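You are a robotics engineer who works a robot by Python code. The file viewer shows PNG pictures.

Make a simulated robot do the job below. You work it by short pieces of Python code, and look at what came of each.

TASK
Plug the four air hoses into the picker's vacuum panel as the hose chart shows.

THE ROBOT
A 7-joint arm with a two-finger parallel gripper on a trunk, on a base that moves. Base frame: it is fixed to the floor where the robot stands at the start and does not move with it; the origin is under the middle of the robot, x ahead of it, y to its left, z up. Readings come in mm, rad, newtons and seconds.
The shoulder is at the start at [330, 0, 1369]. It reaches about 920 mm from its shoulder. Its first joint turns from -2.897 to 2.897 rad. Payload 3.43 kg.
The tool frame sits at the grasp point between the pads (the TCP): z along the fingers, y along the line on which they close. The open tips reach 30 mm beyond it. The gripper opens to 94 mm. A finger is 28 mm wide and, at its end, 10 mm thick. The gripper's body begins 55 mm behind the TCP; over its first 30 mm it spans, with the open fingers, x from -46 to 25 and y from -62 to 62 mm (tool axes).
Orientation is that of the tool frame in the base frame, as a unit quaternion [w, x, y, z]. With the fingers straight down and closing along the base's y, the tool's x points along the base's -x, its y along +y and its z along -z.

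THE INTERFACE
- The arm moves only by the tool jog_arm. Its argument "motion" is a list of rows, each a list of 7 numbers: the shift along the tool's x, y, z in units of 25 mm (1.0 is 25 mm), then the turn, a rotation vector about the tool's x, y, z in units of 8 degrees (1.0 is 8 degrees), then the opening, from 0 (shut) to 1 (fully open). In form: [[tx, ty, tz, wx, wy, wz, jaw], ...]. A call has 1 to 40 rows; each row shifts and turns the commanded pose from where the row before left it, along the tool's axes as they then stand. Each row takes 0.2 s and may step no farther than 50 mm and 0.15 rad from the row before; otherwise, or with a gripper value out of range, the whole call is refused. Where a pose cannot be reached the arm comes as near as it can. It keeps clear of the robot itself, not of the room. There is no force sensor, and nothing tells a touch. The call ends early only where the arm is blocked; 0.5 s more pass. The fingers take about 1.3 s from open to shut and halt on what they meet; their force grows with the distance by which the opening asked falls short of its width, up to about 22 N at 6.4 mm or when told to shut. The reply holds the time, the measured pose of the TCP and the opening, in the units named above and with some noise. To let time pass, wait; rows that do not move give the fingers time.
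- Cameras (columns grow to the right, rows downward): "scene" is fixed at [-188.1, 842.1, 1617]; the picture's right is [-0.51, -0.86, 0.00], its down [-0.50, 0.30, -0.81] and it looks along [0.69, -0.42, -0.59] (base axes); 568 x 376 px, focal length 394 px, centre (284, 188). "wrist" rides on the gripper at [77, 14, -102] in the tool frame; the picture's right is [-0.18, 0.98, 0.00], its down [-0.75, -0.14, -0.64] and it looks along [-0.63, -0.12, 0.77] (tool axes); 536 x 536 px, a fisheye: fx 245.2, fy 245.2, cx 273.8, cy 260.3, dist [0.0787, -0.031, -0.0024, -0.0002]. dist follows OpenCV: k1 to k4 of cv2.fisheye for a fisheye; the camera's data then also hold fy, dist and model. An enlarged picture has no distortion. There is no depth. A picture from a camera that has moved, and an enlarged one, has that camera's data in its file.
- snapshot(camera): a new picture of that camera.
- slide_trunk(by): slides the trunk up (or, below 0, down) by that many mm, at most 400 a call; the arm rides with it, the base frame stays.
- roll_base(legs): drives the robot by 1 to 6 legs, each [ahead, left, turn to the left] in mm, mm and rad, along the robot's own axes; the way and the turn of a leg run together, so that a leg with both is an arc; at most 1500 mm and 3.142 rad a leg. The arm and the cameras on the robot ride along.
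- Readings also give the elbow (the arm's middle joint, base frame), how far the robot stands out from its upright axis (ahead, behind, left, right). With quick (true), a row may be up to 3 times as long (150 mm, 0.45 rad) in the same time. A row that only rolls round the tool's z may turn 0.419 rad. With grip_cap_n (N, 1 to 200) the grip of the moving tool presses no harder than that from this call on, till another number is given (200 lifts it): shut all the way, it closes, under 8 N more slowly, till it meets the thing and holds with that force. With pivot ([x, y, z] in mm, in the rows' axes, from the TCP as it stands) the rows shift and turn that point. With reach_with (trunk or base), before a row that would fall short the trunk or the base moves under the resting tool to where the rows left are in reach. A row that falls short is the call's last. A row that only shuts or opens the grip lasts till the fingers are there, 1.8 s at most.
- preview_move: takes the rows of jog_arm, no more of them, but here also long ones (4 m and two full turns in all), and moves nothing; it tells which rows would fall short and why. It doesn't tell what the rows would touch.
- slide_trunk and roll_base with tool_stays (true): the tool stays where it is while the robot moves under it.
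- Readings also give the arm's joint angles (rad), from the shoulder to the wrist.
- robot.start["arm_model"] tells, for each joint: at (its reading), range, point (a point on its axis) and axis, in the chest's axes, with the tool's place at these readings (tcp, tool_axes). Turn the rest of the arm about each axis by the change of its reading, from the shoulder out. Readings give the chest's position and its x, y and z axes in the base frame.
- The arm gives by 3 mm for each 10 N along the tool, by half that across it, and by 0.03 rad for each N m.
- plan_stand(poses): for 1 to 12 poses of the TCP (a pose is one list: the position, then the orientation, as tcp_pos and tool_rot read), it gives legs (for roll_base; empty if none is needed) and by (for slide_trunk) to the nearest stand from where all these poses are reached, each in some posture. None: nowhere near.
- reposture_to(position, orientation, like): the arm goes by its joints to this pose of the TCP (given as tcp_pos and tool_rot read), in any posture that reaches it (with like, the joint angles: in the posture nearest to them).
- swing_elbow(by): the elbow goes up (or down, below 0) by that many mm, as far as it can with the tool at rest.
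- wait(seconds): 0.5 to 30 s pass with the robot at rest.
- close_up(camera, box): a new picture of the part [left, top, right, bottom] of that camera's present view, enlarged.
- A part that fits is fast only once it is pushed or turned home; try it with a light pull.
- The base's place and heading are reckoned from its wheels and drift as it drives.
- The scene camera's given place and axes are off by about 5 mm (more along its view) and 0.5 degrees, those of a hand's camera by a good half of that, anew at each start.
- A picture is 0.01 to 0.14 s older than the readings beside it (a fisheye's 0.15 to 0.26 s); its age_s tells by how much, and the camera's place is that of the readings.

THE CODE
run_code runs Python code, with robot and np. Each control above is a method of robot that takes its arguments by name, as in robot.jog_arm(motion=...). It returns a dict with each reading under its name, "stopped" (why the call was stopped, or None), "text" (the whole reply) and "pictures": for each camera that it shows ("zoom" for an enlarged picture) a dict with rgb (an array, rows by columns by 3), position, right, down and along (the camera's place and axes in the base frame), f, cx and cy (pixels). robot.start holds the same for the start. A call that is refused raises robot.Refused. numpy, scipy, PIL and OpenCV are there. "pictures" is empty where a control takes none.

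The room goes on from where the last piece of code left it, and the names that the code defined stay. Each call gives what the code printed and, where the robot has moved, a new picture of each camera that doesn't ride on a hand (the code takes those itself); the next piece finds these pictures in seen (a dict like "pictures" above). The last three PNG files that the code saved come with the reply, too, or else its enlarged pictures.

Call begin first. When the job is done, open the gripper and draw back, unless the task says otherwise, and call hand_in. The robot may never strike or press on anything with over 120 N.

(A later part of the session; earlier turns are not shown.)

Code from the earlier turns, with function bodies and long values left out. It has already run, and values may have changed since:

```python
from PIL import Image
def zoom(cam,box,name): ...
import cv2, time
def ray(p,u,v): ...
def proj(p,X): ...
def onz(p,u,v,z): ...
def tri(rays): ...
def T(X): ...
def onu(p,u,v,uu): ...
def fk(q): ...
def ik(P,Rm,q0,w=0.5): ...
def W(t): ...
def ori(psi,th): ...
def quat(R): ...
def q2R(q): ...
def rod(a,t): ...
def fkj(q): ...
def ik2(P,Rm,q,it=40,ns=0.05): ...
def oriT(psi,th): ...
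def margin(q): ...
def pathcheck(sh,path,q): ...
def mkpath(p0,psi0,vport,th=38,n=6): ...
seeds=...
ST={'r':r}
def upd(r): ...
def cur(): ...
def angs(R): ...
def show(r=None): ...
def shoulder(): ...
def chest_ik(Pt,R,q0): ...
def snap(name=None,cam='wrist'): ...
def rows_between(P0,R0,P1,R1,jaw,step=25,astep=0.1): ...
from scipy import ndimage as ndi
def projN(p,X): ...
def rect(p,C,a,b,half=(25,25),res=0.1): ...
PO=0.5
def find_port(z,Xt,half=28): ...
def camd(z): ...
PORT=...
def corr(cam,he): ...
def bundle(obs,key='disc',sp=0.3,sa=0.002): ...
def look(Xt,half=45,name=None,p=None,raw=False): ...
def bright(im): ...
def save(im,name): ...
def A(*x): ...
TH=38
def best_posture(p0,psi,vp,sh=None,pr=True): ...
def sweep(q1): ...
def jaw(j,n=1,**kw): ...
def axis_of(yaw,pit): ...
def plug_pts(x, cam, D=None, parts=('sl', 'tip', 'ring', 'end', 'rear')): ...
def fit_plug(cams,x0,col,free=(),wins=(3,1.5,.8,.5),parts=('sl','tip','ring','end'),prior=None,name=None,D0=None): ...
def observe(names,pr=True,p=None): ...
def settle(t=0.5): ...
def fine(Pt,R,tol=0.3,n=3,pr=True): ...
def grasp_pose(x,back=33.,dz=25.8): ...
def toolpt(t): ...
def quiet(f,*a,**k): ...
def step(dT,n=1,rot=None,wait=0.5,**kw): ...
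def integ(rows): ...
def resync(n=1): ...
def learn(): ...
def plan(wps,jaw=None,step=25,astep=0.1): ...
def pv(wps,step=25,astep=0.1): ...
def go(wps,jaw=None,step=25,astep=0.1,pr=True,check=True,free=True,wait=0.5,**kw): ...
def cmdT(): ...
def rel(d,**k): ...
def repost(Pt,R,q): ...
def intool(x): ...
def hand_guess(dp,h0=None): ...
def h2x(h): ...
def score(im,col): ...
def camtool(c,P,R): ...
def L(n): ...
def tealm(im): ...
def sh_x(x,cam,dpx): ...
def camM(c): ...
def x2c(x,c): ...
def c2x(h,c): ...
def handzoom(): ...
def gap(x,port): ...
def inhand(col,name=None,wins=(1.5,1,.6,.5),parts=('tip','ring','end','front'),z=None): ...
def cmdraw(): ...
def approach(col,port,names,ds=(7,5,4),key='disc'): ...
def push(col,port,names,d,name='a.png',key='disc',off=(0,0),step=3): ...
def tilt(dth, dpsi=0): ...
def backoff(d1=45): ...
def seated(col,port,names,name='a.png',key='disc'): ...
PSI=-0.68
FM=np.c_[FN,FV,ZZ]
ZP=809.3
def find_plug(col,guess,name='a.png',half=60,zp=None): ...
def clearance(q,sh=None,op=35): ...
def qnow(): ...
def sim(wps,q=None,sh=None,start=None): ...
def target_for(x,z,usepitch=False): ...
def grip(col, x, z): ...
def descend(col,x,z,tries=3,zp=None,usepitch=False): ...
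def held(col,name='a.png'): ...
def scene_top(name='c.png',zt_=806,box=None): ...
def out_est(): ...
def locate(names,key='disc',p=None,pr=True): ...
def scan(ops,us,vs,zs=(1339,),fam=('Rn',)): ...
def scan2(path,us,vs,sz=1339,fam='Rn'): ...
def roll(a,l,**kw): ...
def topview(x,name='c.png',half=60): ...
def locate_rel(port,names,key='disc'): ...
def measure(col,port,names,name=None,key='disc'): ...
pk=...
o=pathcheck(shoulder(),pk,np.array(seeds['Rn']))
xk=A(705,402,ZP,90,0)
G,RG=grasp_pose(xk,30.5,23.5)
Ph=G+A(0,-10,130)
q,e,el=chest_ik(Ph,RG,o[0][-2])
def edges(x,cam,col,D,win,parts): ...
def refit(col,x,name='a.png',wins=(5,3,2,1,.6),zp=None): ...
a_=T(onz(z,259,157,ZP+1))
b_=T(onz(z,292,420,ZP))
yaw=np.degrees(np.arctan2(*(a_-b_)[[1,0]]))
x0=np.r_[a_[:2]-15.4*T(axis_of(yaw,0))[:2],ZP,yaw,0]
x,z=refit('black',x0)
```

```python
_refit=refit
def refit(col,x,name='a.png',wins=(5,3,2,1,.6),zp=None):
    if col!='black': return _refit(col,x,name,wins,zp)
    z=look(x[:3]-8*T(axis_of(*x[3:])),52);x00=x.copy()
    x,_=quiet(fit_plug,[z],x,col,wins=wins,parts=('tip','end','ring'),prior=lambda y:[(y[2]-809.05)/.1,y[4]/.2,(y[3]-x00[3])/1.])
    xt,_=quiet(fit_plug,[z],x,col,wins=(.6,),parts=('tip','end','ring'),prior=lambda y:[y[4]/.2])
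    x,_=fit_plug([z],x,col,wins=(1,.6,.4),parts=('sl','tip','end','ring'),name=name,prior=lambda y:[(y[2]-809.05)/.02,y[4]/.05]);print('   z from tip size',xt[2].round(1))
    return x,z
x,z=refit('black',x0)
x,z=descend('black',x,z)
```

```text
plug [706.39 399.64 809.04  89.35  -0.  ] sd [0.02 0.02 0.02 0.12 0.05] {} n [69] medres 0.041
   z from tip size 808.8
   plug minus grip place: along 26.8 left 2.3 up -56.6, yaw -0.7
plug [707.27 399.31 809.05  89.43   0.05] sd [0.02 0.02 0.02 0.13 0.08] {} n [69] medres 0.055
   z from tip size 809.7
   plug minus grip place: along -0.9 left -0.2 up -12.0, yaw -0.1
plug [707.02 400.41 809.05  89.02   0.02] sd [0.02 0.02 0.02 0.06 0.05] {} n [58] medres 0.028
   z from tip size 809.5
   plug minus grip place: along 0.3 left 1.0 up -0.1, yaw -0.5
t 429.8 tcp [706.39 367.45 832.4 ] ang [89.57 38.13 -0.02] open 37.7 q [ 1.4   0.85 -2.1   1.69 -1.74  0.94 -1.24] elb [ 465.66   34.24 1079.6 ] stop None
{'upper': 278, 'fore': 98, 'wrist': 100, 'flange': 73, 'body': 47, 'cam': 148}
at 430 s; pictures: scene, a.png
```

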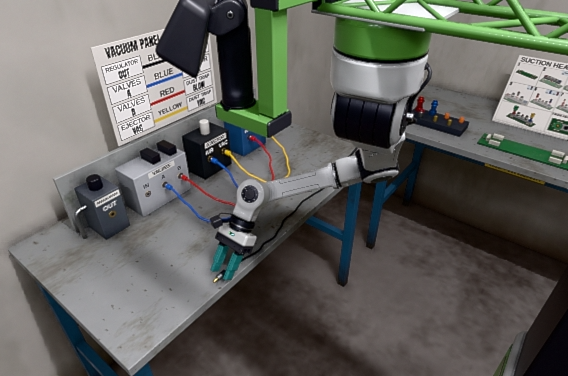

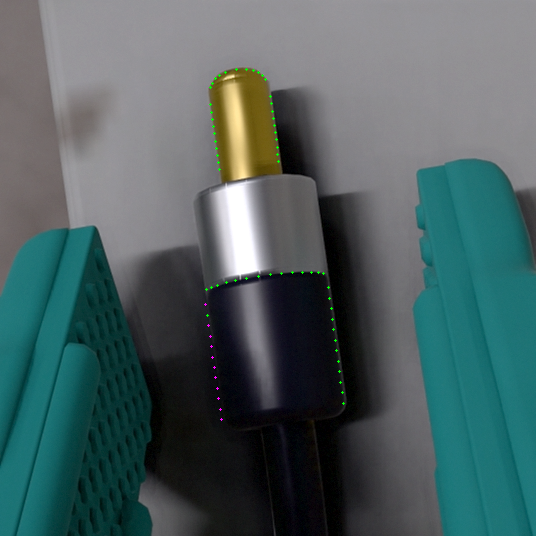

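```python
grip('black',x,z)
rel(A(0,4,12),step=6,pr=False);held('black')
wps=[(A(720,450,862),ori(86,TH)),(A(775,590,868),ori(78,TH)),(A(850,740,875),ori(68,TH))]
print(pv(wps))
ims=[]
for w in wps[:2]:
    go([w],step=12,astep=0.07);held('black');ims.append(scene_top())
Image.fromarray(np.vstack(ims)).save('c.png')
```

```text
t 431.9 tcp [706.95 366.15 831.9 ] ang [89.5  38.31 -0.02] open 14.4 q [ 1.4   0.85 -2.1   1.69 -1.74  0.94 -1.25] elb [ 464.78   32.87 1081.4 ] stop None
plug [707.45 399.63 808.04  89.62   0.09] sd [0.04 0.04 0.1  0.23 0.18] {} n [48] medres 0.031
   vs stored [-0.01  0.57  0.01  0.05 -0.02]
   held: open 14.5 moved in hand [ 0.05 -0.03  0.08 -0.01  0.11]
every row is in reach
t 435.7 tcp [720.07 452.24 862.5 ] ang [86.19 38.08 -0.25] open 14.5 q [ 1.2   0.78 -1.98  1.77 -1.93  0.96 -0.9 ] elb [ 507.78   67.9  1063.8 ] stop None
   lag [0.07 2.24 0.5 ]
   held: open 14.5 moved in hand [ 0.02  0.05 -0.14 -0.04 -0.33]
t 439.2 tcp [774.63 591.   867.5 ] ang [77.89 38.21  0.01] open 14.4 q [ 0.68  0.64 -1.6   1.58 -2.18  0.96 -0.54] elb [ 584.75  180.03 1042.8 ] stop None
   lag [-0.37  1.   -0.5 ]
   held: open 14.4 moved in hand [-0.    0.03 -0.13  0.12 -0.3 ]
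at 439 s; pictures: scene, a.png, c.png
```

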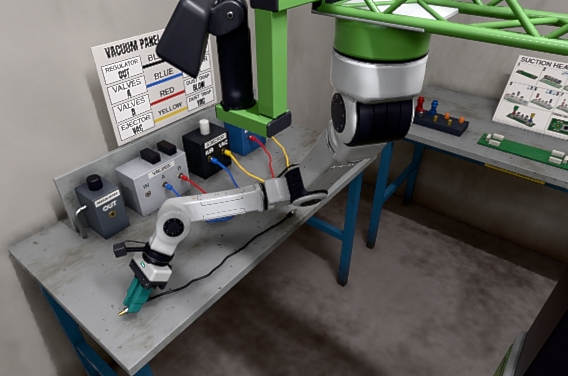

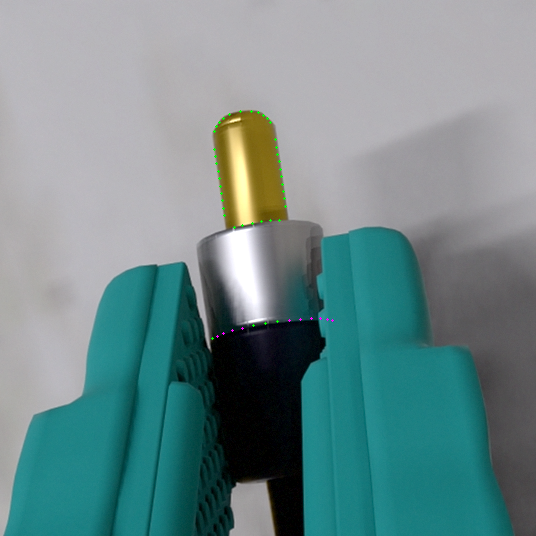

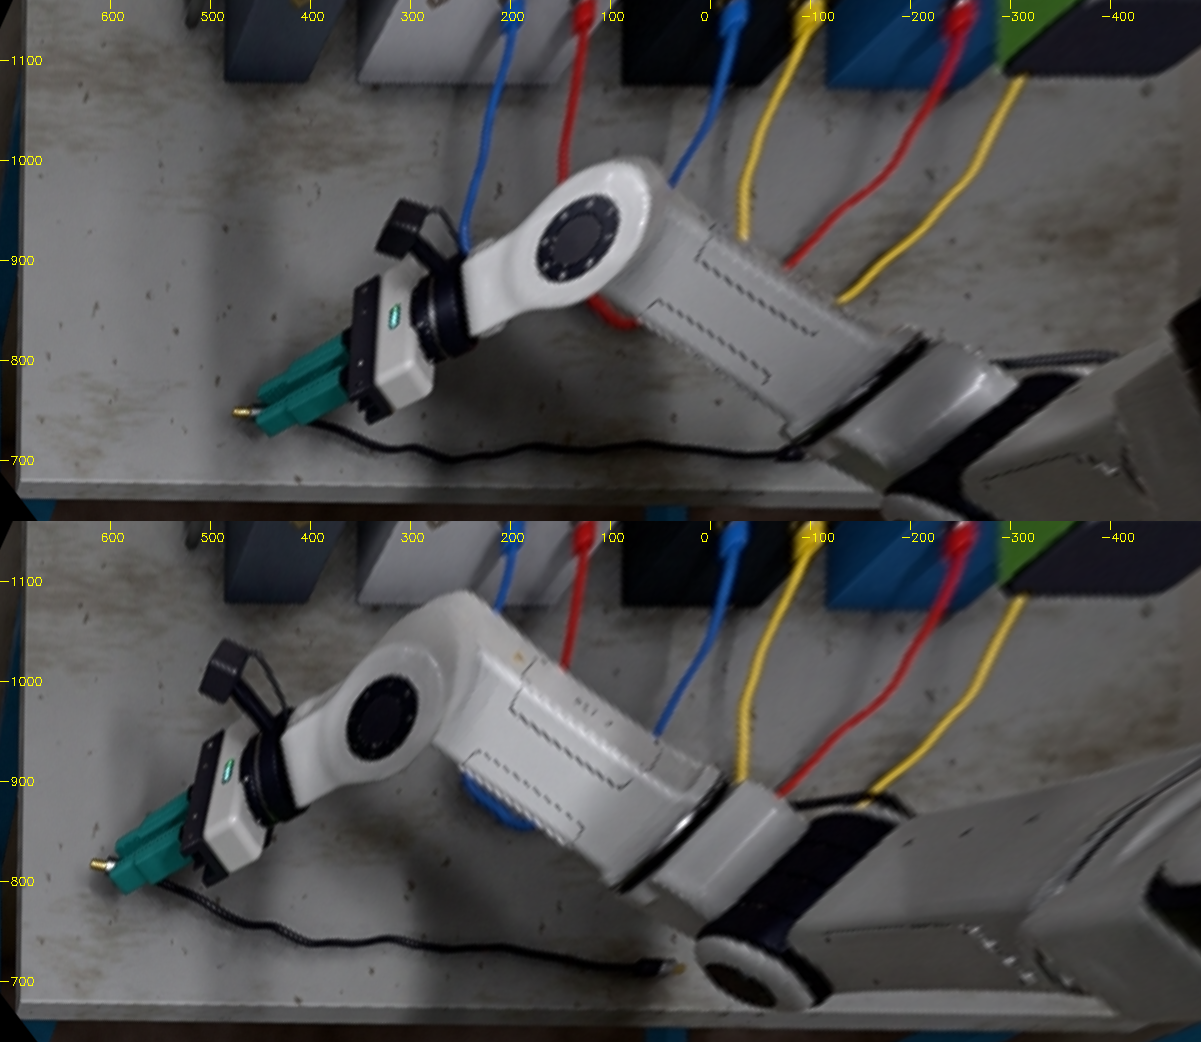

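```python
wps=[(A(875,745,880),ori(66,TH)),(A(930,640,895),ori(45,TH)),(A(965,520,900),ori(15,TH)),(A(995,450,900),ori(PSI,TH)),(A(1050,450,900),ori(PSI,TH))]
sim(wps);print(pv(wps))
go(wps[:1],step=12,astep=0.07);held('black');scene_top();snap('b.png');
```

```text
[875. 745. 880.] e 0.0 [-0.07  0.83 -1.17  0.98 -2.21  0.79 -0.28] {'upper': 185, 'fore': 154, 'wrist': 156, 'flange': 109, 'body': 84, 'cam': 184}
    [930. 640. 895.] e 0.0 [ 0.18  0.78 -1.19  1.22 -2.5   0.92  0.11] {'upper': 217, 'fore': 152, 'wrist': 154, 'flange': 123, 'body': 98, 'cam': 175}
    [965. 520. 900.] e 0.0 [ 0.38  0.69 -1.14  1.42 -2.85  1.14  0.55] {'upper': 196, 'fore': 155, 'wrist': 157, 'flange': 134, 'body': 110, 'cam': 99}
    [995. 450. 900.] e 8.8 [ 0.45  0.77 -1.21  1.38 -2.86  1.2   0.81] {'upper': 198, 'fore': 148, 'wrist': 150, 'flange': 109, 'body': 99, 'cam': 76}
    [1050.  450.  900.] e 0.0 [ 0.31  0.87 -1.12  1.11 -2.82  1.06  0.75] {'upper': 227, 'fore': 101, 'wrist': 103, 'flange': 54, 'body': 41, 'cam': 31}
every row is in reach
t 443.3 tcp [873.28 744.64 879.5 ] ang [66.16 38.07 -0.1 ] open 14.4 q [-0.07  0.84 -1.2   0.99 -2.2   0.78 -0.27] elb [ 672.07  340.9  1102.5 ] stop None
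   lag [-1.72 -0.36 -0.5 ]
   held: open 14.4 moved in hand [ 0.04 -0.04 -0.18  0.03 -0.52]
at 443 s; pictures: scene, a.png, c.png, b.png
```

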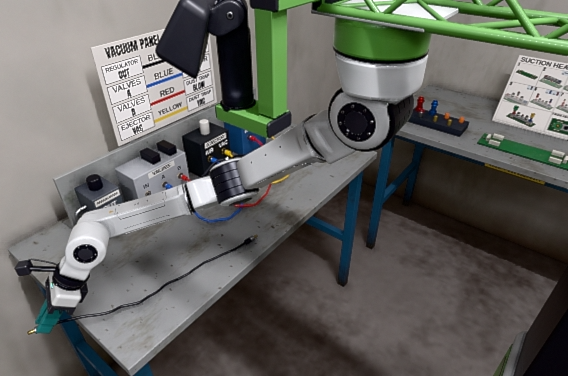

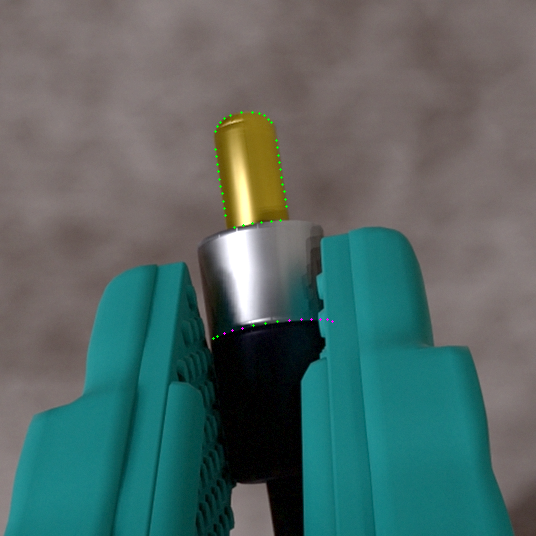

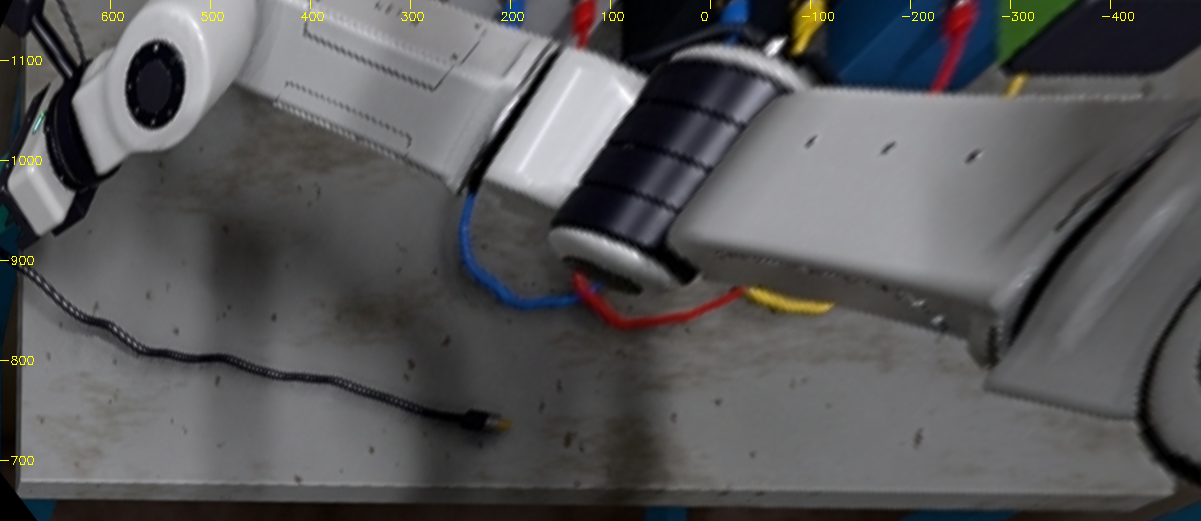

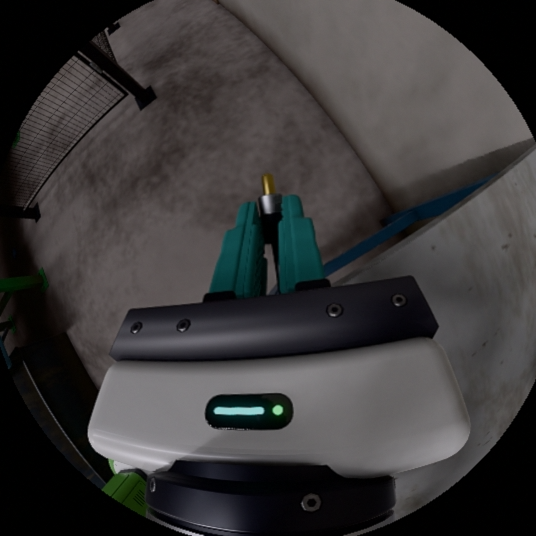

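```python
upd(robot.swing_elbow(by=70));settle();show();resync(1)
wps=[(A(960,680,895),ori(45,TH)),(A(990,560,900),ori(15,TH)),(A(995,450,900),ori(PSI,TH)),(A(1050,450,900),ori(PSI,TH))]
print(pv(wps));ims=[]
for w in wps[:3]:
    go([w],step=12,astep=0.07);x,z=held('black');ims.append(scene_top()[150:,:800])
Image.fromarray(np.vstack(ims)).save('c.png')
ST['t']=np.zeros(3)
for i in range(3): o=locate(['OUT','IN'])
g=gap(x,o['OUT']);print(g,x[3:]);snap('b.png');
```

```text
t 445.1 tcp [873.34 744.51 879.5 ] ang [66.16 38.07 -0.1 ] open 14.3 q [-0.06  1.1  -1.72  0.95 -1.83  0.53 -0.09] elb [ 714.83  343.07 1168.4 ] stop None
every row is in reach
t 448.2 tcp [961.05 678.93 895.2 ] ang [44.97 38.18 -0.01] open 14.4 q [-0.    1.17 -1.71  0.91 -2.04  0.58  0.34] elb [ 725.38  324.74 1194.7 ] stop None
   lag [ 1.05 -1.07  0.2 ]
   held: open 14.4 moved in hand [ 0.    0.03 -0.28  0.13 -0.74]
t 451.4 tcp [990.18 559.56 900.5 ] ang [15.33 38.06 -0.02] open 14.4 q [ 0.19  1.2  -1.74  1.17 -2.46  0.87  1.08] elb [ 734.11  255.86 1201.  ] stop None
   lag [ 0.18 -0.44  0.5 ]
   held: open 14.4 moved in hand [-0.05 -0.02 -0.19  0.14 -0.56]
t 454.4 tcp [995.88 451.08 901.4 ] ang [-0.86 38.16  0.42] open 14.4 q [ 0.39  1.2  -1.77  1.31 -2.56  1.02  1.29] elb [ 715.83  191.33 1202.1 ] stop None
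   lag [0.88 1.08 1.4 ]
   held: open 14.4 moved in hand [-0.03  0.   -0.27  0.11 -0.68]
  shift [ 1.93 -1.93 -0.08] res [('OUT', 0.24, 356), ('IN', 0.23, 367)]
  shift [ 1.96 -1.97 -0.16] res [('OUT', 0.21, 362), ('IN', 0.21, 373)]
  shift [ 1.98 -1.97 -0.16] res [('OUT', 0.22, 366), ('IN', 0.22, 377)]
[35.08 -0.49  0.51] [-0.6  -0.78]
at 454 s; pictures: scene, a.png, c.png, b.png
```

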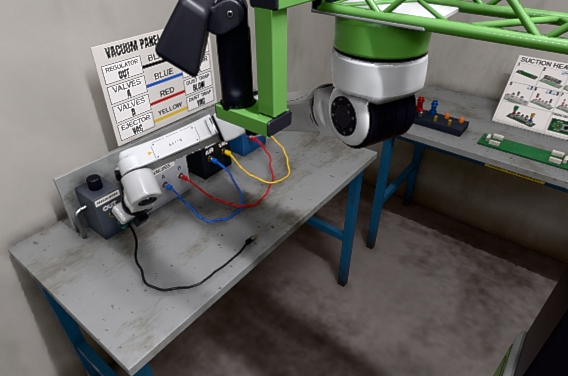

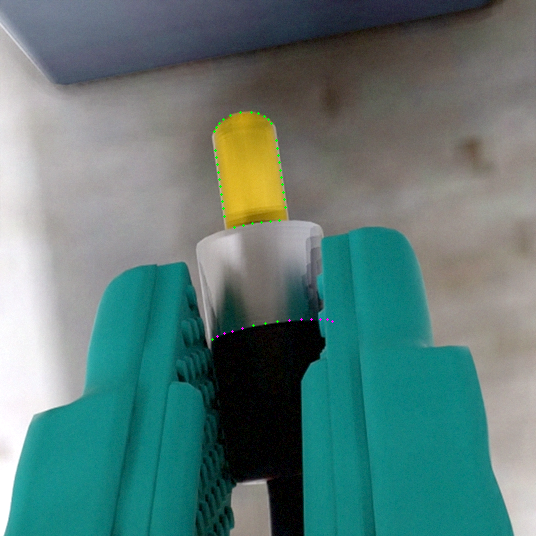

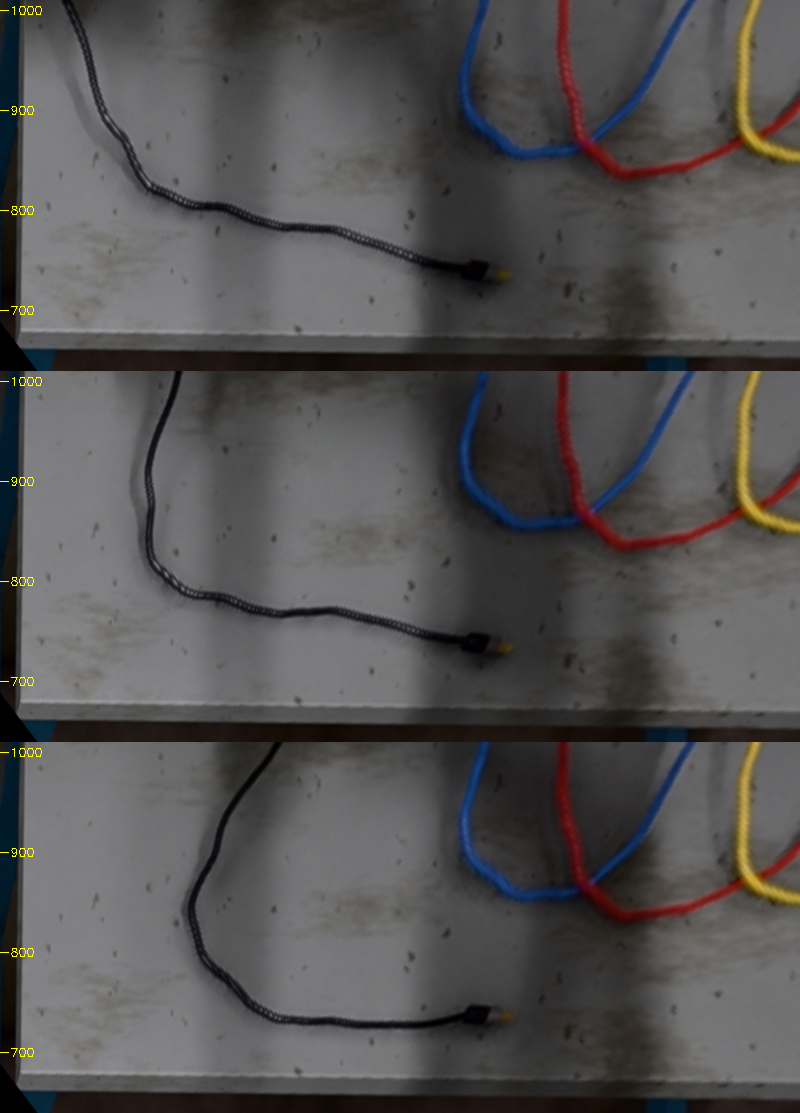

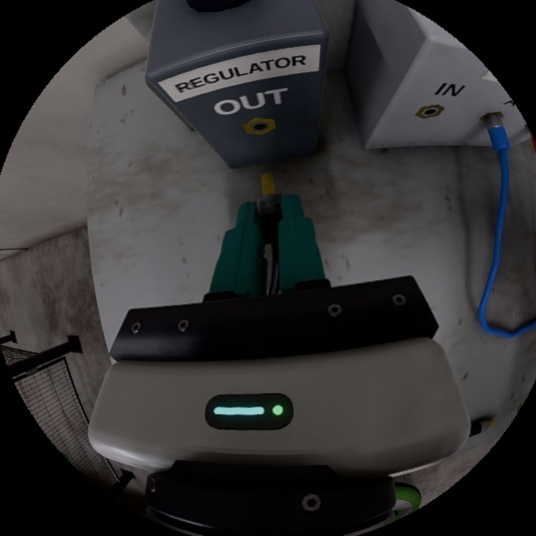

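```python
ST['hc']=x2c((x+c2x(ST['hc'],z))/2,z);TS=[]
AIM=[cmdT()+FM@g]
tilt(1.0,0.0)
approach('black','OUT',['OUT','IN'],(12,10,8,7));AIM.pop(0)
ims=[]
for d in (3,8):
    push('black','OUT',['IN'],d,off=(0,0.0));ims.append(np.array(Image.open('a.png')))
Image.fromarray(np.hstack(ims)).save('a.png')
```

```text
gap [11.38  0.97 -0.22] plug yaw,pitch [-0.68  0.4 ] moved in hand [-0.01 -0.03 -0.01  0.   -0.04] t [ 0.22 -1.15 -0.19]
  gap [9.93 0.19 0.27] plug yaw,pitch [-0.83  0.54] moved in hand [-0.02 -0.04  0.03 -0.1   0.05] t [ 2.06 -2.34 -0.29]
  gap [ 8.05 -0.34  0.12] plug yaw,pitch [-0.82  0.56] moved in hand [-0.01 -0.13  0.02 -0.18  0.02] t [ 2.15 -2.59  0.69]
  gap [ 7.1  -1.05 -0.38] plug yaw,pitch [-0.95  0.57] moved in hand [-0.02 -0.13  0.06 -0.22  0.11] t [ 2.6  -1.01 -0.01]
aim [1029.55  449.62  900.21] [0.2  0.54 0.2 ]
cmd depth 3 hand gap [-3.6  -0.29  1.01] plug gap [-3.43 -0.22  1.46] slip -0.18 pitch -0.2 open 14.3 lag [ 0.16 -0.68 -0.39]
  ( IN not seen)
cmd depth 8 hand gap [-4.62 -0.48  1.2 ] plug gap [-4.44 -0.36  1.64] slip -0.18 pitch -0.7 open 14.3 lag [-0.25  0.89 -1.79]
at 463 s; pictures: scene, a.png
```

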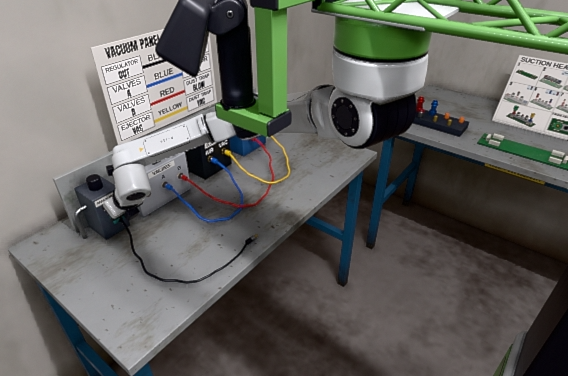

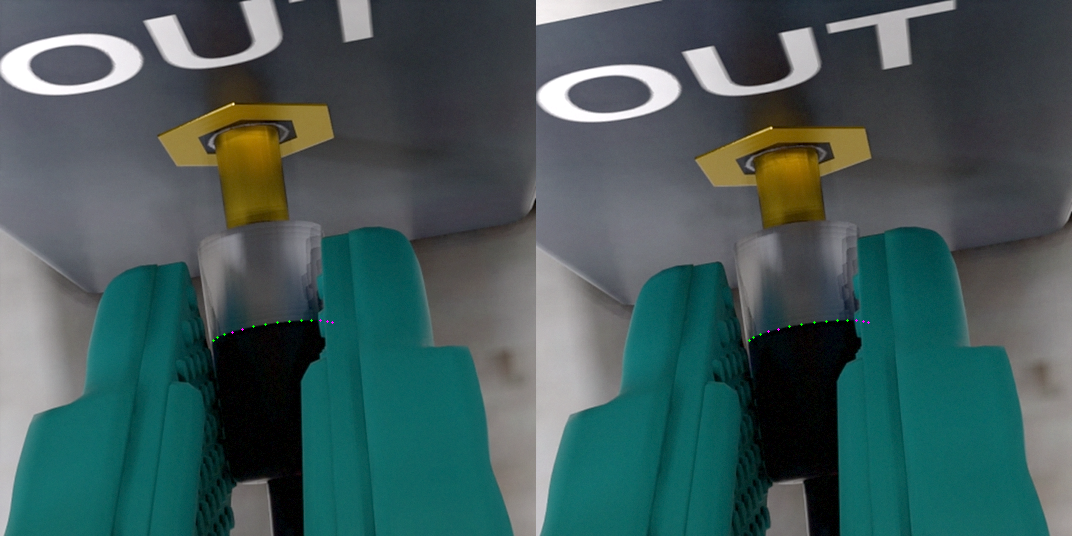

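```python
ims=[]
for d in (13,18,20.5,22):
    push('black','OUT',['IN'],d,off=(0,0.6));ims.append(np.array(Image.open('a.png'))[100:400,100:420])
Image.fromarray(np.hstack(ims)).save('a.png')
```

```text
cmd depth 13 hand gap [-10.69  -0.26   1.  ] plug gap [-10.52  -0.2    1.38] slip -0.17 pitch -0.6 open 14.3 lag [-2.    0.18 -0.59]
  ( IN not seen)
cmd depth 18 hand gap [-10.45  -0.1    1.64] plug gap [-10.26   0.04   1.95] slip -0.18 pitch -0.9 open 14.3 lag [-5.87  1.19 -0.59]
cmd depth 20.5 hand gap [-16.52  -0.29   1.08] plug gap [-16.28  -0.09   1.65] slip -0.24 pitch -1.0 open 14.3 lag [-3.84  1.24 -1.69]
  ( IN not seen)
cmd depth 22 hand gap [-15.03  -0.54   0.31] plug gap [-14.82  -0.3    0.66] slip -0.21 pitch -0.9 open 14.3 lag [-5.21  1.31 -1.59]
at 467 s; pictures: scene, a.png
```

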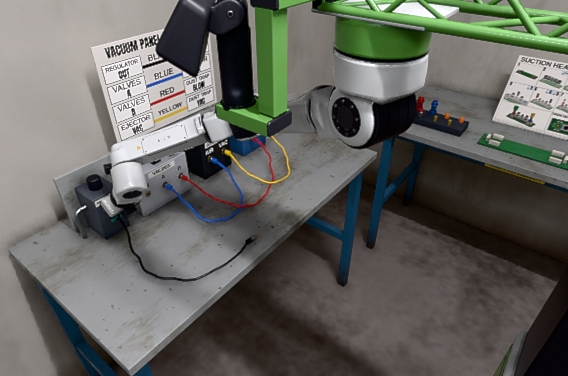

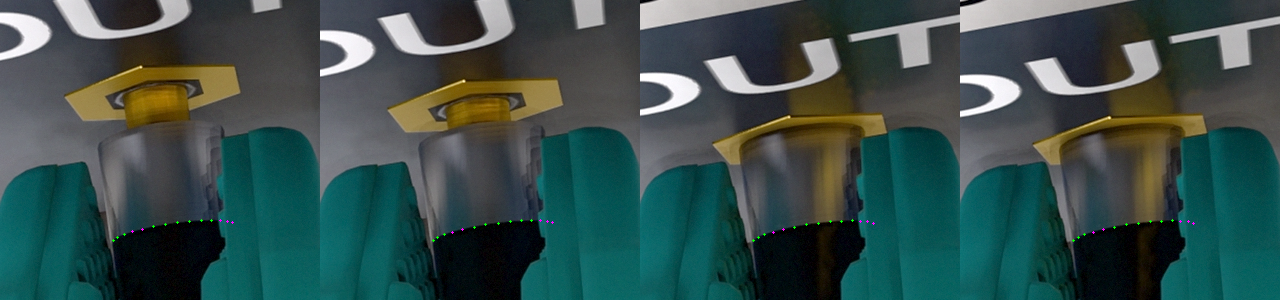

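```python
ims=[]
for d in (13.3,21.5,16.2):
    push('black','OUT',['IN'],d,off=(0,0.6));ims.append(np.array(Image.open('a.png'))[100:400,100:420])
Image.fromarray(np.hstack(ims)).save('b.png')
jaw(0.36);settle();backoff()
z=look(A(*PORT['OUT'])+T(ST['t'])-A(12,0,0),40,'a.png')
go([(A(920,400,1020),ori(0,TH))]);scene_top();
pk=[((830,300,960),-20,TH),((770,270,900),-55,TH),((738,250,900),-92,TH),((738,250,833),-92,TH)]
scan2(pk,(250,300,340,388),(100,200,290,400,500))
```

```text
cmd depth 13.3 hand gap [-16.37  -0.84  -0.22] plug gap [-16.13  -0.67   0.91] slip -0.24 pitch -0.8 open 14.3 lag [ 3.03  0.85 -1.99]
  ( IN not seen)
cmd depth 21.5 hand gap [-15.84   0.54   0.67] plug gap [-15.56   0.65   1.92] slip -0.27 pitch -2.0 open 14.3 lag [-4.84  1.25 -1.29]
cmd depth 16.2 hand gap [-16.31  -0.58   0.32] plug gap [-16.05  -0.42   1.4 ] slip -0.25 pitch -1.3 open 14.3 lag [ 0.3   1.04 -1.59]
t 473.5 tcp [1016.85  450.98  936.3 ] ang [-0.9  38.91  0.3 ] open 33.3 q [ 0.38  1.26 -1.74  1.3  -2.49  1.03  1.25] elb [ 726.25  190.72 1219.9 ] stop None
   lag [-0.48  1.06  0.55]
t 475.7 tcp [ 919.89  399.52 1018.6 ] ang [-0.27 37.64  0.04] open 33.3 q [ 0.65  1.41 -1.76  1.85 -2.43  1.25  1.37] elb [ 695.95   93.74 1273.4 ] stop None
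   lag [-0.11 -0.48 -1.4 ]
u250 | v100 m0.30 s1.24 | v200 m0.31 s1.20 | v290 m0.34 s1.13 | v400 m0.41 s1.02 | v500 m0.36 s0.89
u300 | v100 m0.19 s1.33 | v200 m0.24 s1.29 | v290 m0.28 s1.22 | v400 m0.35 s1.10 | v500 m0.29 s0.96
u340 | v100 m0.08 s1.41 | v200 m0.14 s1.37 | v290 m0.23 s1.29 | v400 m0.30 s1.16 | v500 m0.23 s1.01
u388 | v100 none       | v200 m0.03 s1.46 | v290 m0.16 s1.38 | v400 m0.23 s1.23 | v500 m0.15 s1.07
at 476 s; pictures: scene, b.png, a.png, c.png
```

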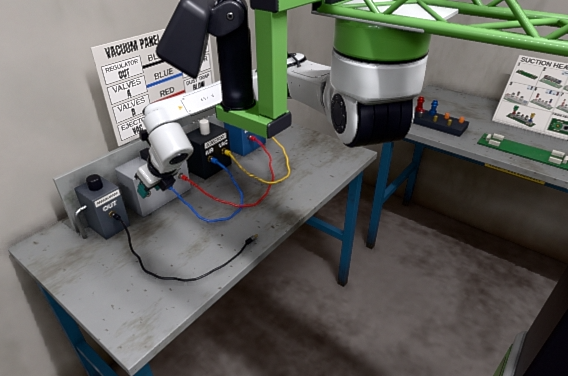

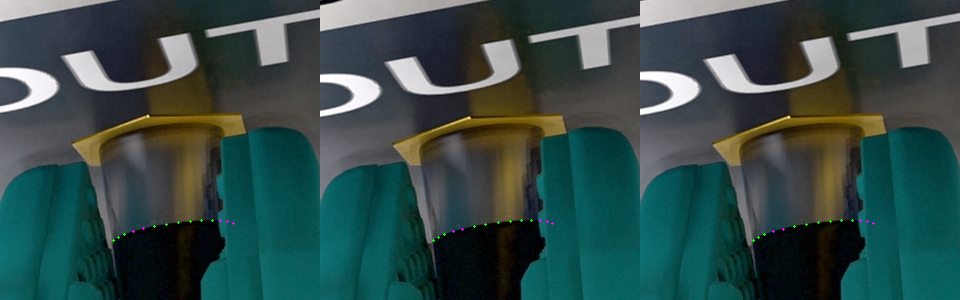

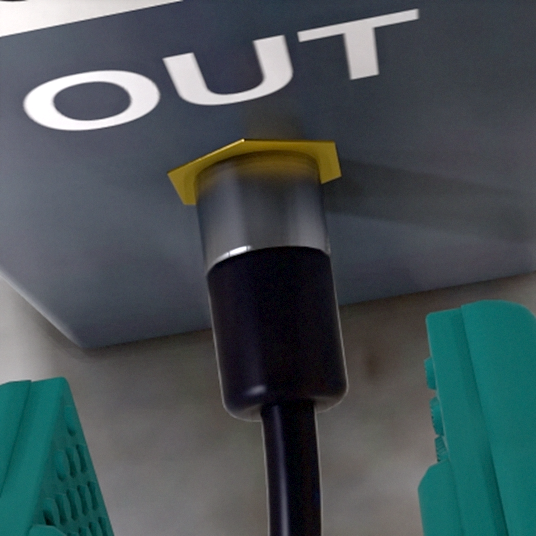

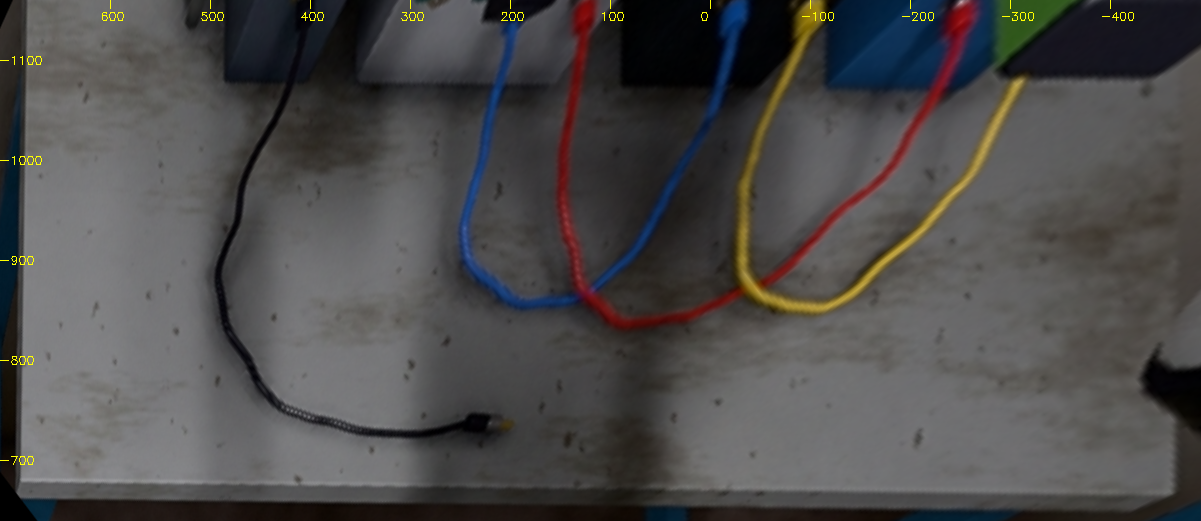

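```python
roll(-90,60)
xk=A(735,232,ZP,-95,0);G,RG=grasp_pose(xk,30.5,23.5)
wps=[(A(780,330,960),ori(-50,TH)),(G+A(3,25,55),RG),(G,RG)]
sim(wps);print(pv(wps))
go(wps[:2],jaw=0.4);snap('b.png')
z=look(A(735,235,ZP),50,'a.png')
```

```text
t 477.6 tcp [ 830.26  461.67 1020.4 ] ang [-0.26 37.53  0.02] open 33.3 q [ 0.65  1.41 -1.76  1.85 -2.43  1.26  1.37] elb [ 610.13  157.05 1272.2 ] stop None
shoulder [ 298.25  350.15 1339.8 ] [-159.3, 317.2, 0.376]
    [780. 330. 960.] e 0.0 [ 0.78  1.23 -1.79  1.83 -2.57  1.73  1.96] {'upper': 350, 'fore': 299, 'wrist': 259, 'flange': 200, 'body': 174, 'cam': 274}
    [740.66 287.38 887.8 ] e 0.0 [ 0.76  0.99 -1.66  1.5  -2.58  1.96  2.4 ] {'upper': 286, 'fore': 217, 'wrist': 188, 'flange': 127, 'body': 102, 'cam': 202}
    [737.66 262.38 832.8 ] e 0.0 [ 0.79  0.94 -1.72  1.39 -2.64  1.83  2.37] {'upper': 275, 'fore': 163, 'wrist': 133, 'flange': 72, 'body': 47, 'cam': 147}
every row is in reach
t 481.9 tcp [741.31 287.02 886.5 ] ang [-95.04  37.74  -0.29] open 37.7 q [ 0.69  1.17 -1.87  1.45 -2.32  1.81  2.56] elb [ 581.66  164.25 1187.1 ] stop None
   lag [ 0.65 -0.36 -1.3 ]
at 482 s; pictures: scene, b.png, a.png
```

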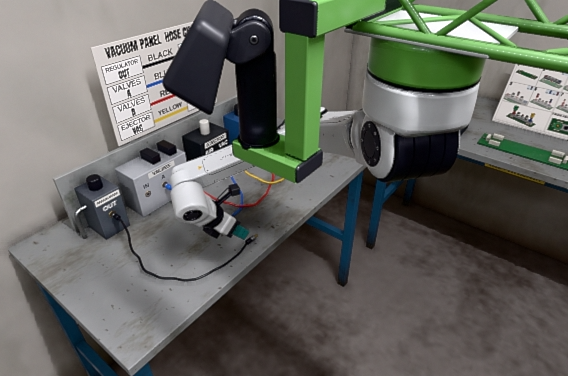

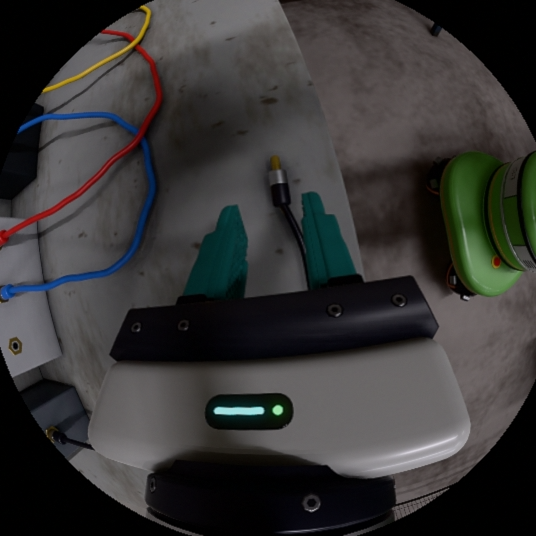

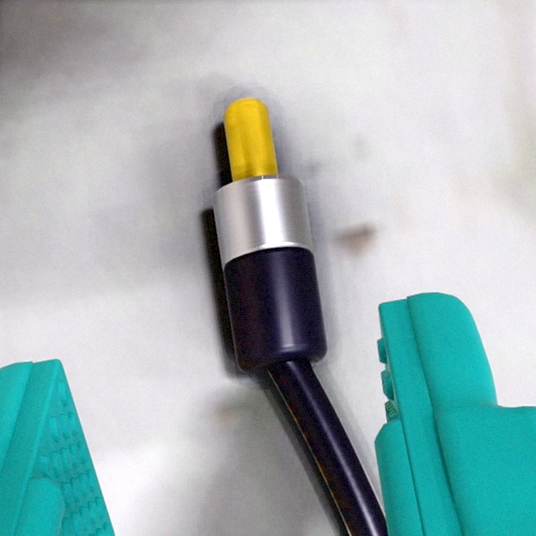

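```python
a_=T(onz(z,244,97,ZP+1));b_=T(onz(z,284,368,ZP));yaw=np.degrees(np.arctan2(*(a_-b_)[[1,0]]))
x0=np.r_[a_[:2]-15.4*T(axis_of(yaw,0))[:2],ZP,yaw,0];print(x0)
x,z=refit('black',x0)
x,z=descend('black',x,z)
```

```text
[732.64 220.88 809.3  -94.91   0.  ]
plug [732.83 221.49 809.05 -94.96   0.01] sd [0.01 0.02 0.02 0.06 0.05] {} n [58] medres 0.031
   z from tip size 809.6
   plug minus grip place: along 33.7 left -3.7 up -53.4, yaw 0.1
plug [734.25 221.86 809.05 -95.54  -0.02] sd [0.02 0.03 0.02 0.07 0.06] {} n [54] medres 0.044
   z from tip size 808.9
   plug minus grip place: along 0.2 left -0.5 up -12.0, yaw -0.5
plug [732.31 222.63 809.05 -94.16  -0.03] sd [0.02 0.03 0.02 0.07 0.06] {} n [54] medres 0.044
   z from tip size 808.7
   plug minus grip place: along 0.5 left -0.4 up -0.2, yaw 1.4
t 485.2 tcp [735.84 254.52 832.6 ] ang [-95.59  38.17   0.11] open 37.7 q [ 0.72  1.11 -1.93  1.34 -2.38  1.69  2.52] elb [ 566.73  159.23 1164.6 ] stop None
{'upper': 308, 'fore': 159, 'wrist': 135, 'flange': 74, 'body': 48, 'cam': 149}
at 485 s; pictures: scene, a.png
```

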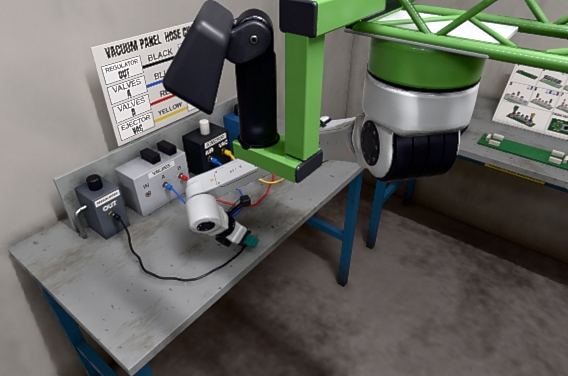

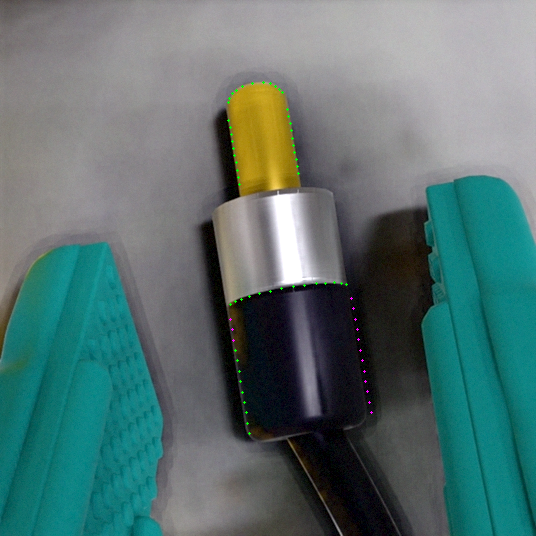

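```python
rel(A(0,0,-0.7)+0.5*T(axis_of(x[3],0)),pr=False,free=False);x,z=refit('black',x);target_for(x,z)
grip('black',x,z)
rel(A(2,3,12),step=6,pr=False);held('black')
rel(A(15,0,35),step=8,pr=False);held('black')
wps=[(A(800,255,900),ori(-60,TH)),(A(870,290,905),ori(-28,TH))]
print(pv(wps))
for w in wps:
    go([w],step=12,astep=0.07);x,z=held('black')
```

```text
plug [733.63 221.38 809.05 -94.23   0.02] sd [0.02 0.02 0.02 0.06 0.05] {} n [55] medres 0.019
   z from tip size 809.6
   plug minus grip place: along -0.9 left -0.5 up 0.3, yaw 1.3
t 488.4 tcp [736.4  253.22 833.1 ] ang [-95.59  38.17   0.11] open 15.3 q [ 0.72  1.11 -1.93  1.34 -2.38  1.69  2.52] elb [ 565.49  159.09 1166.4 ] stop None
plug [733.57 221.91 808.83 -95.75   0.03] sd [0.04 0.03 0.1  0.21 0.16] {} n [48] medres 0.032
   vs stored [-0.17 -0.33  0.05 -0.25  0.02]
   held: open 15.2 moved in hand [ 0.    0.01  0.04  0.01 -0.02]
   held: open 15.2 moved in hand [-0.   -0.05 -0.11  0.01 -0.26]
every row is in reach
t 494.4 tcp [800.67 255.83 899.6 ] ang [-60.03  38.11   0.15] open 15.3 q [ 0.75  1.33 -2.    1.57 -2.44  1.47  2.13] elb [ 580.99  131.34 1239.3 ] stop None
   lag [ 0.67  0.83 -0.4 ]
   held: open 15.3 moved in hand [-0.05 -0.09 -0.2   0.01 -0.49]
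t 497.0 tcp [870.64 290.19 904.8 ] ang [-27.9   38.11   0.08] open 15.3 q [ 0.72  1.4  -2.04  1.52 -2.49  1.08  1.72] elb [ 593.34  133.4  1261.9 ] stop None
   lag [ 0.64  0.19 -0.2 ]
   held: open 15.3 moved in hand [-0.03 -0.14 -0.05  0.03 -0.15]
at 497 s; pictures: scene, a.png
```

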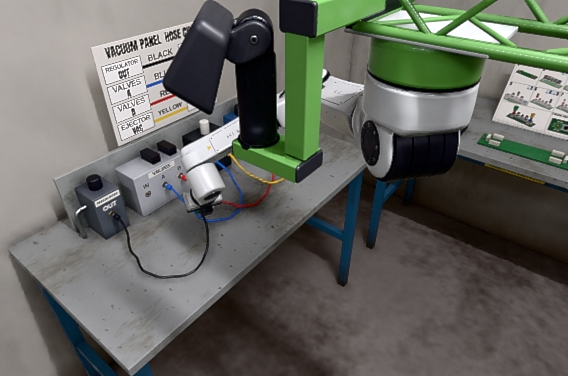

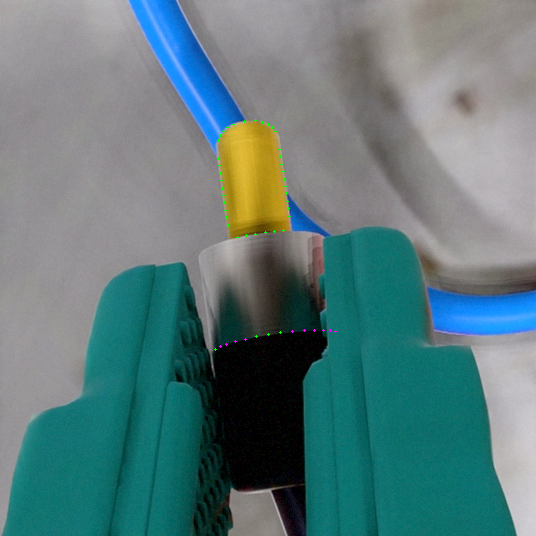

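```python
roll(140,-110,tool_stays=True);held('black')
upd(robot.swing_elbow(by=-60));settle();show();resync(1)
wps=[(A(940,320,903),ori(-8,TH)),(A(990,324,901),ori(PSI,TH)),(A(1050,324,901),ori(PSI,TH))]
sim(wps);print(pv(wps))
for w in wps[:2]:
    go([w],step=12,astep=0.07);x,z=held('black')
ST['t']=W(A(T(ST['t'])[0],T(ST['t'])[1],-0.3))
o=locate(['IN']);g=gap(x,o['IN']);print(g,x[3:]);snap('b.png');
```

```text
t 501.7 tcp [870.29 290.66 904.4 ] ang [-27.9   38.11   0.08] open 15.3 q [ 0.62  1.32 -2.07  1.94 -2.63  1.51  2.07] elb [ 743.26   60.15 1231.1 ] stop None
shoulder [ 437.3   241.41 1340.7 ] [8.0, 269.2, 0.371]
   held: open 15.3 moved in hand [-0.02 -0.12 -0.07 -0.01 -0.19]
t 503.1 tcp [869.79 291.83 904.4 ] ang [-27.86  38.1   -0.03] open 15.3 q [ 0.75  1.15 -1.95  1.97 -2.75  1.6   1.87] elb [ 701.67   36.73 1175.4 ] stop None
    [940. 320. 903.] e 0.0 [ 0.69  1.24 -1.95  1.79 -2.68  1.23  1.58] {'upper': 316, 'fore': 190, 'wrist': 192, 'flange': 143, 'body': 117, 'cam': 129}
    [990. 324. 901.] e 0.0 [ 0.64  1.28 -1.93  1.62 -2.6   1.02  1.41] {'upper': 343, 'fore': 145, 'wrist': 147, 'flange': 111, 'body': 99, 'cam': 80}
    [1050.  324.  901.] e 0.0 [ 0.55  1.29 -1.89  1.37 -2.48  0.89  1.27] {'upper': 332, 'fore': 97, 'wrist': 99, 'flange': 54, 'body': 40, 'cam': 32}
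every row is in reach
t 506.0 tcp [940.23 318.46 905.5 ] ang [-7.72 37.86 -0.02] open 15.3 q [ 0.69  1.24 -1.94  1.8  -2.68  1.23  1.56] elb [ 726.86   44.21 1205.8 ] stop None
   lag [ 0.23 -1.54  2.5 ]
   held: open 15.3 moved in hand [-0.01 -0.05 -0.2  -0.18 -0.52]
t 508.0 tcp [990.59 323.19 900.1 ] ang [-0.78 38.26 -0.15] open 15.3 q [ 0.64  1.27 -1.93  1.62 -2.6   1.02  1.41] elb [ 739.     58.95 1219.7 ] stop None
   lag [ 0.59 -0.81 -0.9 ]
   held: open 15.3 moved in hand [-0.01 -0.07 -0.2  -0.08 -0.53]
  shift [ 2.85 -1.78  0.29] res [('IN', 0.0, 360)]
[40.12  2.05  0.49] [-1.06 -0.57]
at 508 s; pictures: scene, a.png, b.png
```

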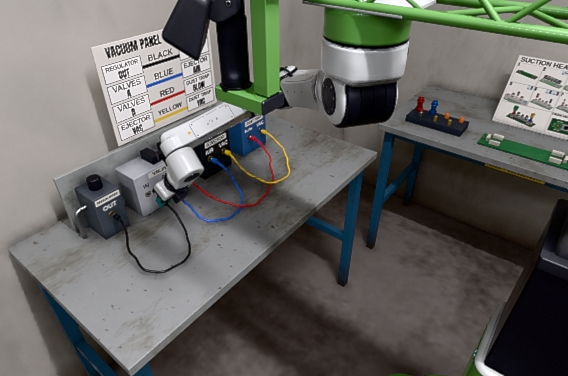

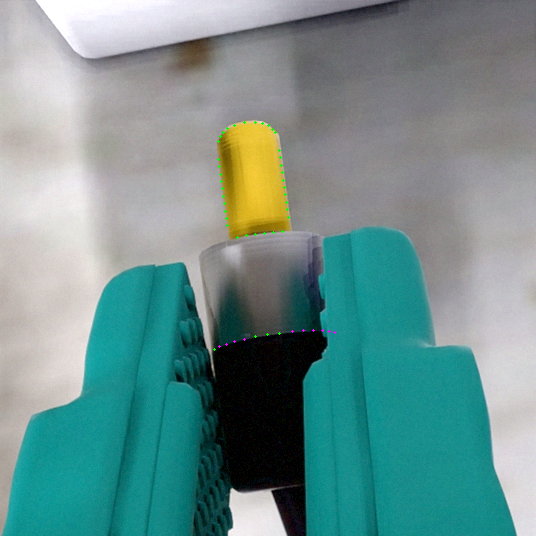

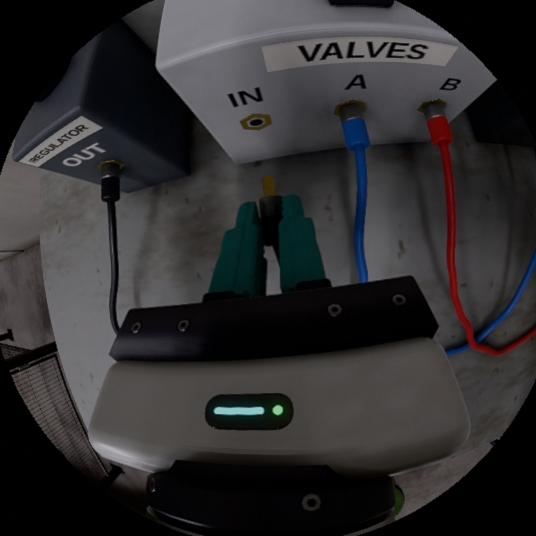

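```python
for i in range(3):
    o=locate(['IN'],pr=False);t=o['IN']-A(*PORT['IN']);ST['t']=W(A(t[0],t[1],-0.3))
print(T(ST['t']));g=gap(x,o['IN'])
ST['hc']=x2c((x+c2x(ST['hc'],z))/2,z);TS=[]
AIM=[cmdT()+FM@g]
tilt(0.9,0.3)
approach('black','IN',['IN'],(13,11,10,9,8));AIM.pop(0)
ST['t']=W(np.mean(TS,0))
ims=[]
for d in (3,8):
    push('black','IN',[],d,off=(0,0.2));ims.append(np.array(Image.open('a.png')))
Image.fromarray(np.hstack(ims)).save('a.png')
```

```text
[ 3.13 -1.76 -0.3 ]
  gap [14.83 -0.37 -1.59] plug yaw,pitch [-1.11  0.28] moved in hand [-0.02 -0.01 -0.05 -0.15 -0.17] t [ 2.09 -1.06 -0.69]
  gap [11.62  0.22 -0.11] plug yaw,pitch [-1.23  0.21] moved in hand [-0.02 -0.01 -0.02 -0.2  -0.11] t [ 1.56 -2.11 -0.99]
  gap [10.21 -0.59  0.35] plug yaw,pitch [-1.22  0.21] moved in hand [-0.   -0.01 -0.05 -0.24 -0.18] t [ 1.85 -1.41 -0.79]
  gap [ 9.98  0.43 -0.46] plug yaw,pitch [-1.17  0.27] moved in hand [-0.   -0.01 -0.03 -0.18 -0.13] t [ 1.14 -1.45 -1.08]
  gap [ 8.06  0.3  -0.03] plug yaw,pitch [-1.32  0.44] moved in hand [-0.01 -0.01  0.01 -0.25 -0.02] t [ 2.5  -2.57 -0.63]
aim [1031.59  325.01  899.26] [0.68 0.31 0.51]
cmd depth 3 hand gap [-4.52 -0.5   0.23] plug gap [-4.39 -0.16  0.45] slip -0.13 pitch 0.1 open 15.3 lag [-0.63 -0.37 -1.3 ]
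cmd depth 8 hand gap [-8.7  -0.22  0.41] plug gap [-8.55  0.04  0.76] slip -0.15 pitch -0.1 open 15.3 lag [-1.38  0.36 -1.  ]
at 517 s; pictures: scene, a.png
```

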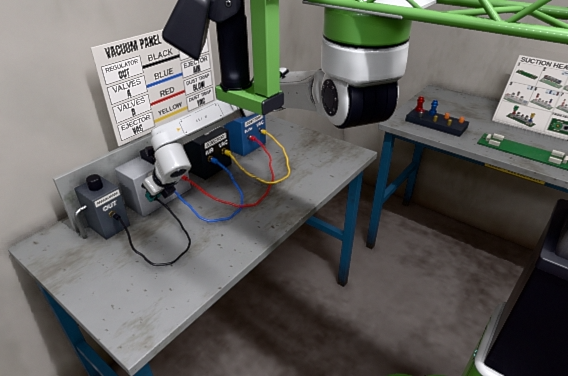

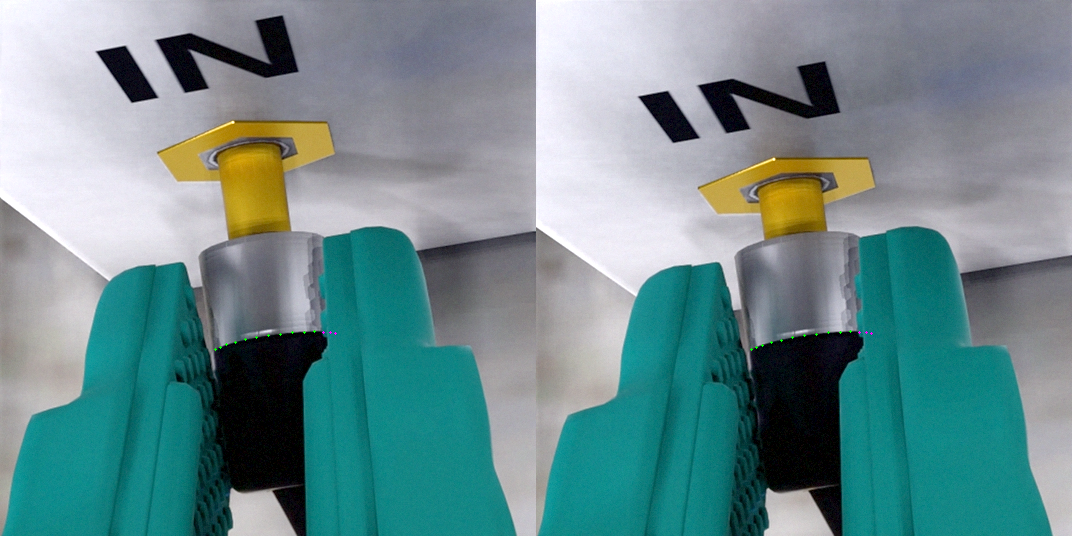

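```python
ims=[]
for d in (13,18,20.5,22):
    push('black','IN',[],d,off=(0,0.4));ims.append(np.array(Image.open('a.png'))[100:400,100:420])
Image.fromarray(np.hstack(ims)).save('a.png')
```

```text
cmd depth 13 hand gap [-11.35   0.04   0.33] plug gap [-11.22   0.22   0.45] slip -0.13 pitch -0.2 open 15.3 lag [-4.67 -0.16  0.  ]
cmd depth 18 hand gap [-14.96  -1.17  -0.17] plug gap [-14.83  -1.13  -0.15] slip -0.12 pitch 0.0 open 15.2 lag [-3.95 -0.34 -1.2 ]
cmd depth 20.5 hand gap [-16.77  -0.05   0.59] plug gap [-16.42  -0.05   1.7 ] slip -0.34 pitch -1.9 open 15.2 lag [-6.06  0.93 -0.1 ]
cmd depth 22 hand gap [-15.9   -1.7   -0.04] plug gap [-15.56  -1.78   0.68] slip -0.33 pitch -1.7 open 15.2 lag [-7.38  0.88  0.  ]
at 522 s; pictures: scene, a.png
```

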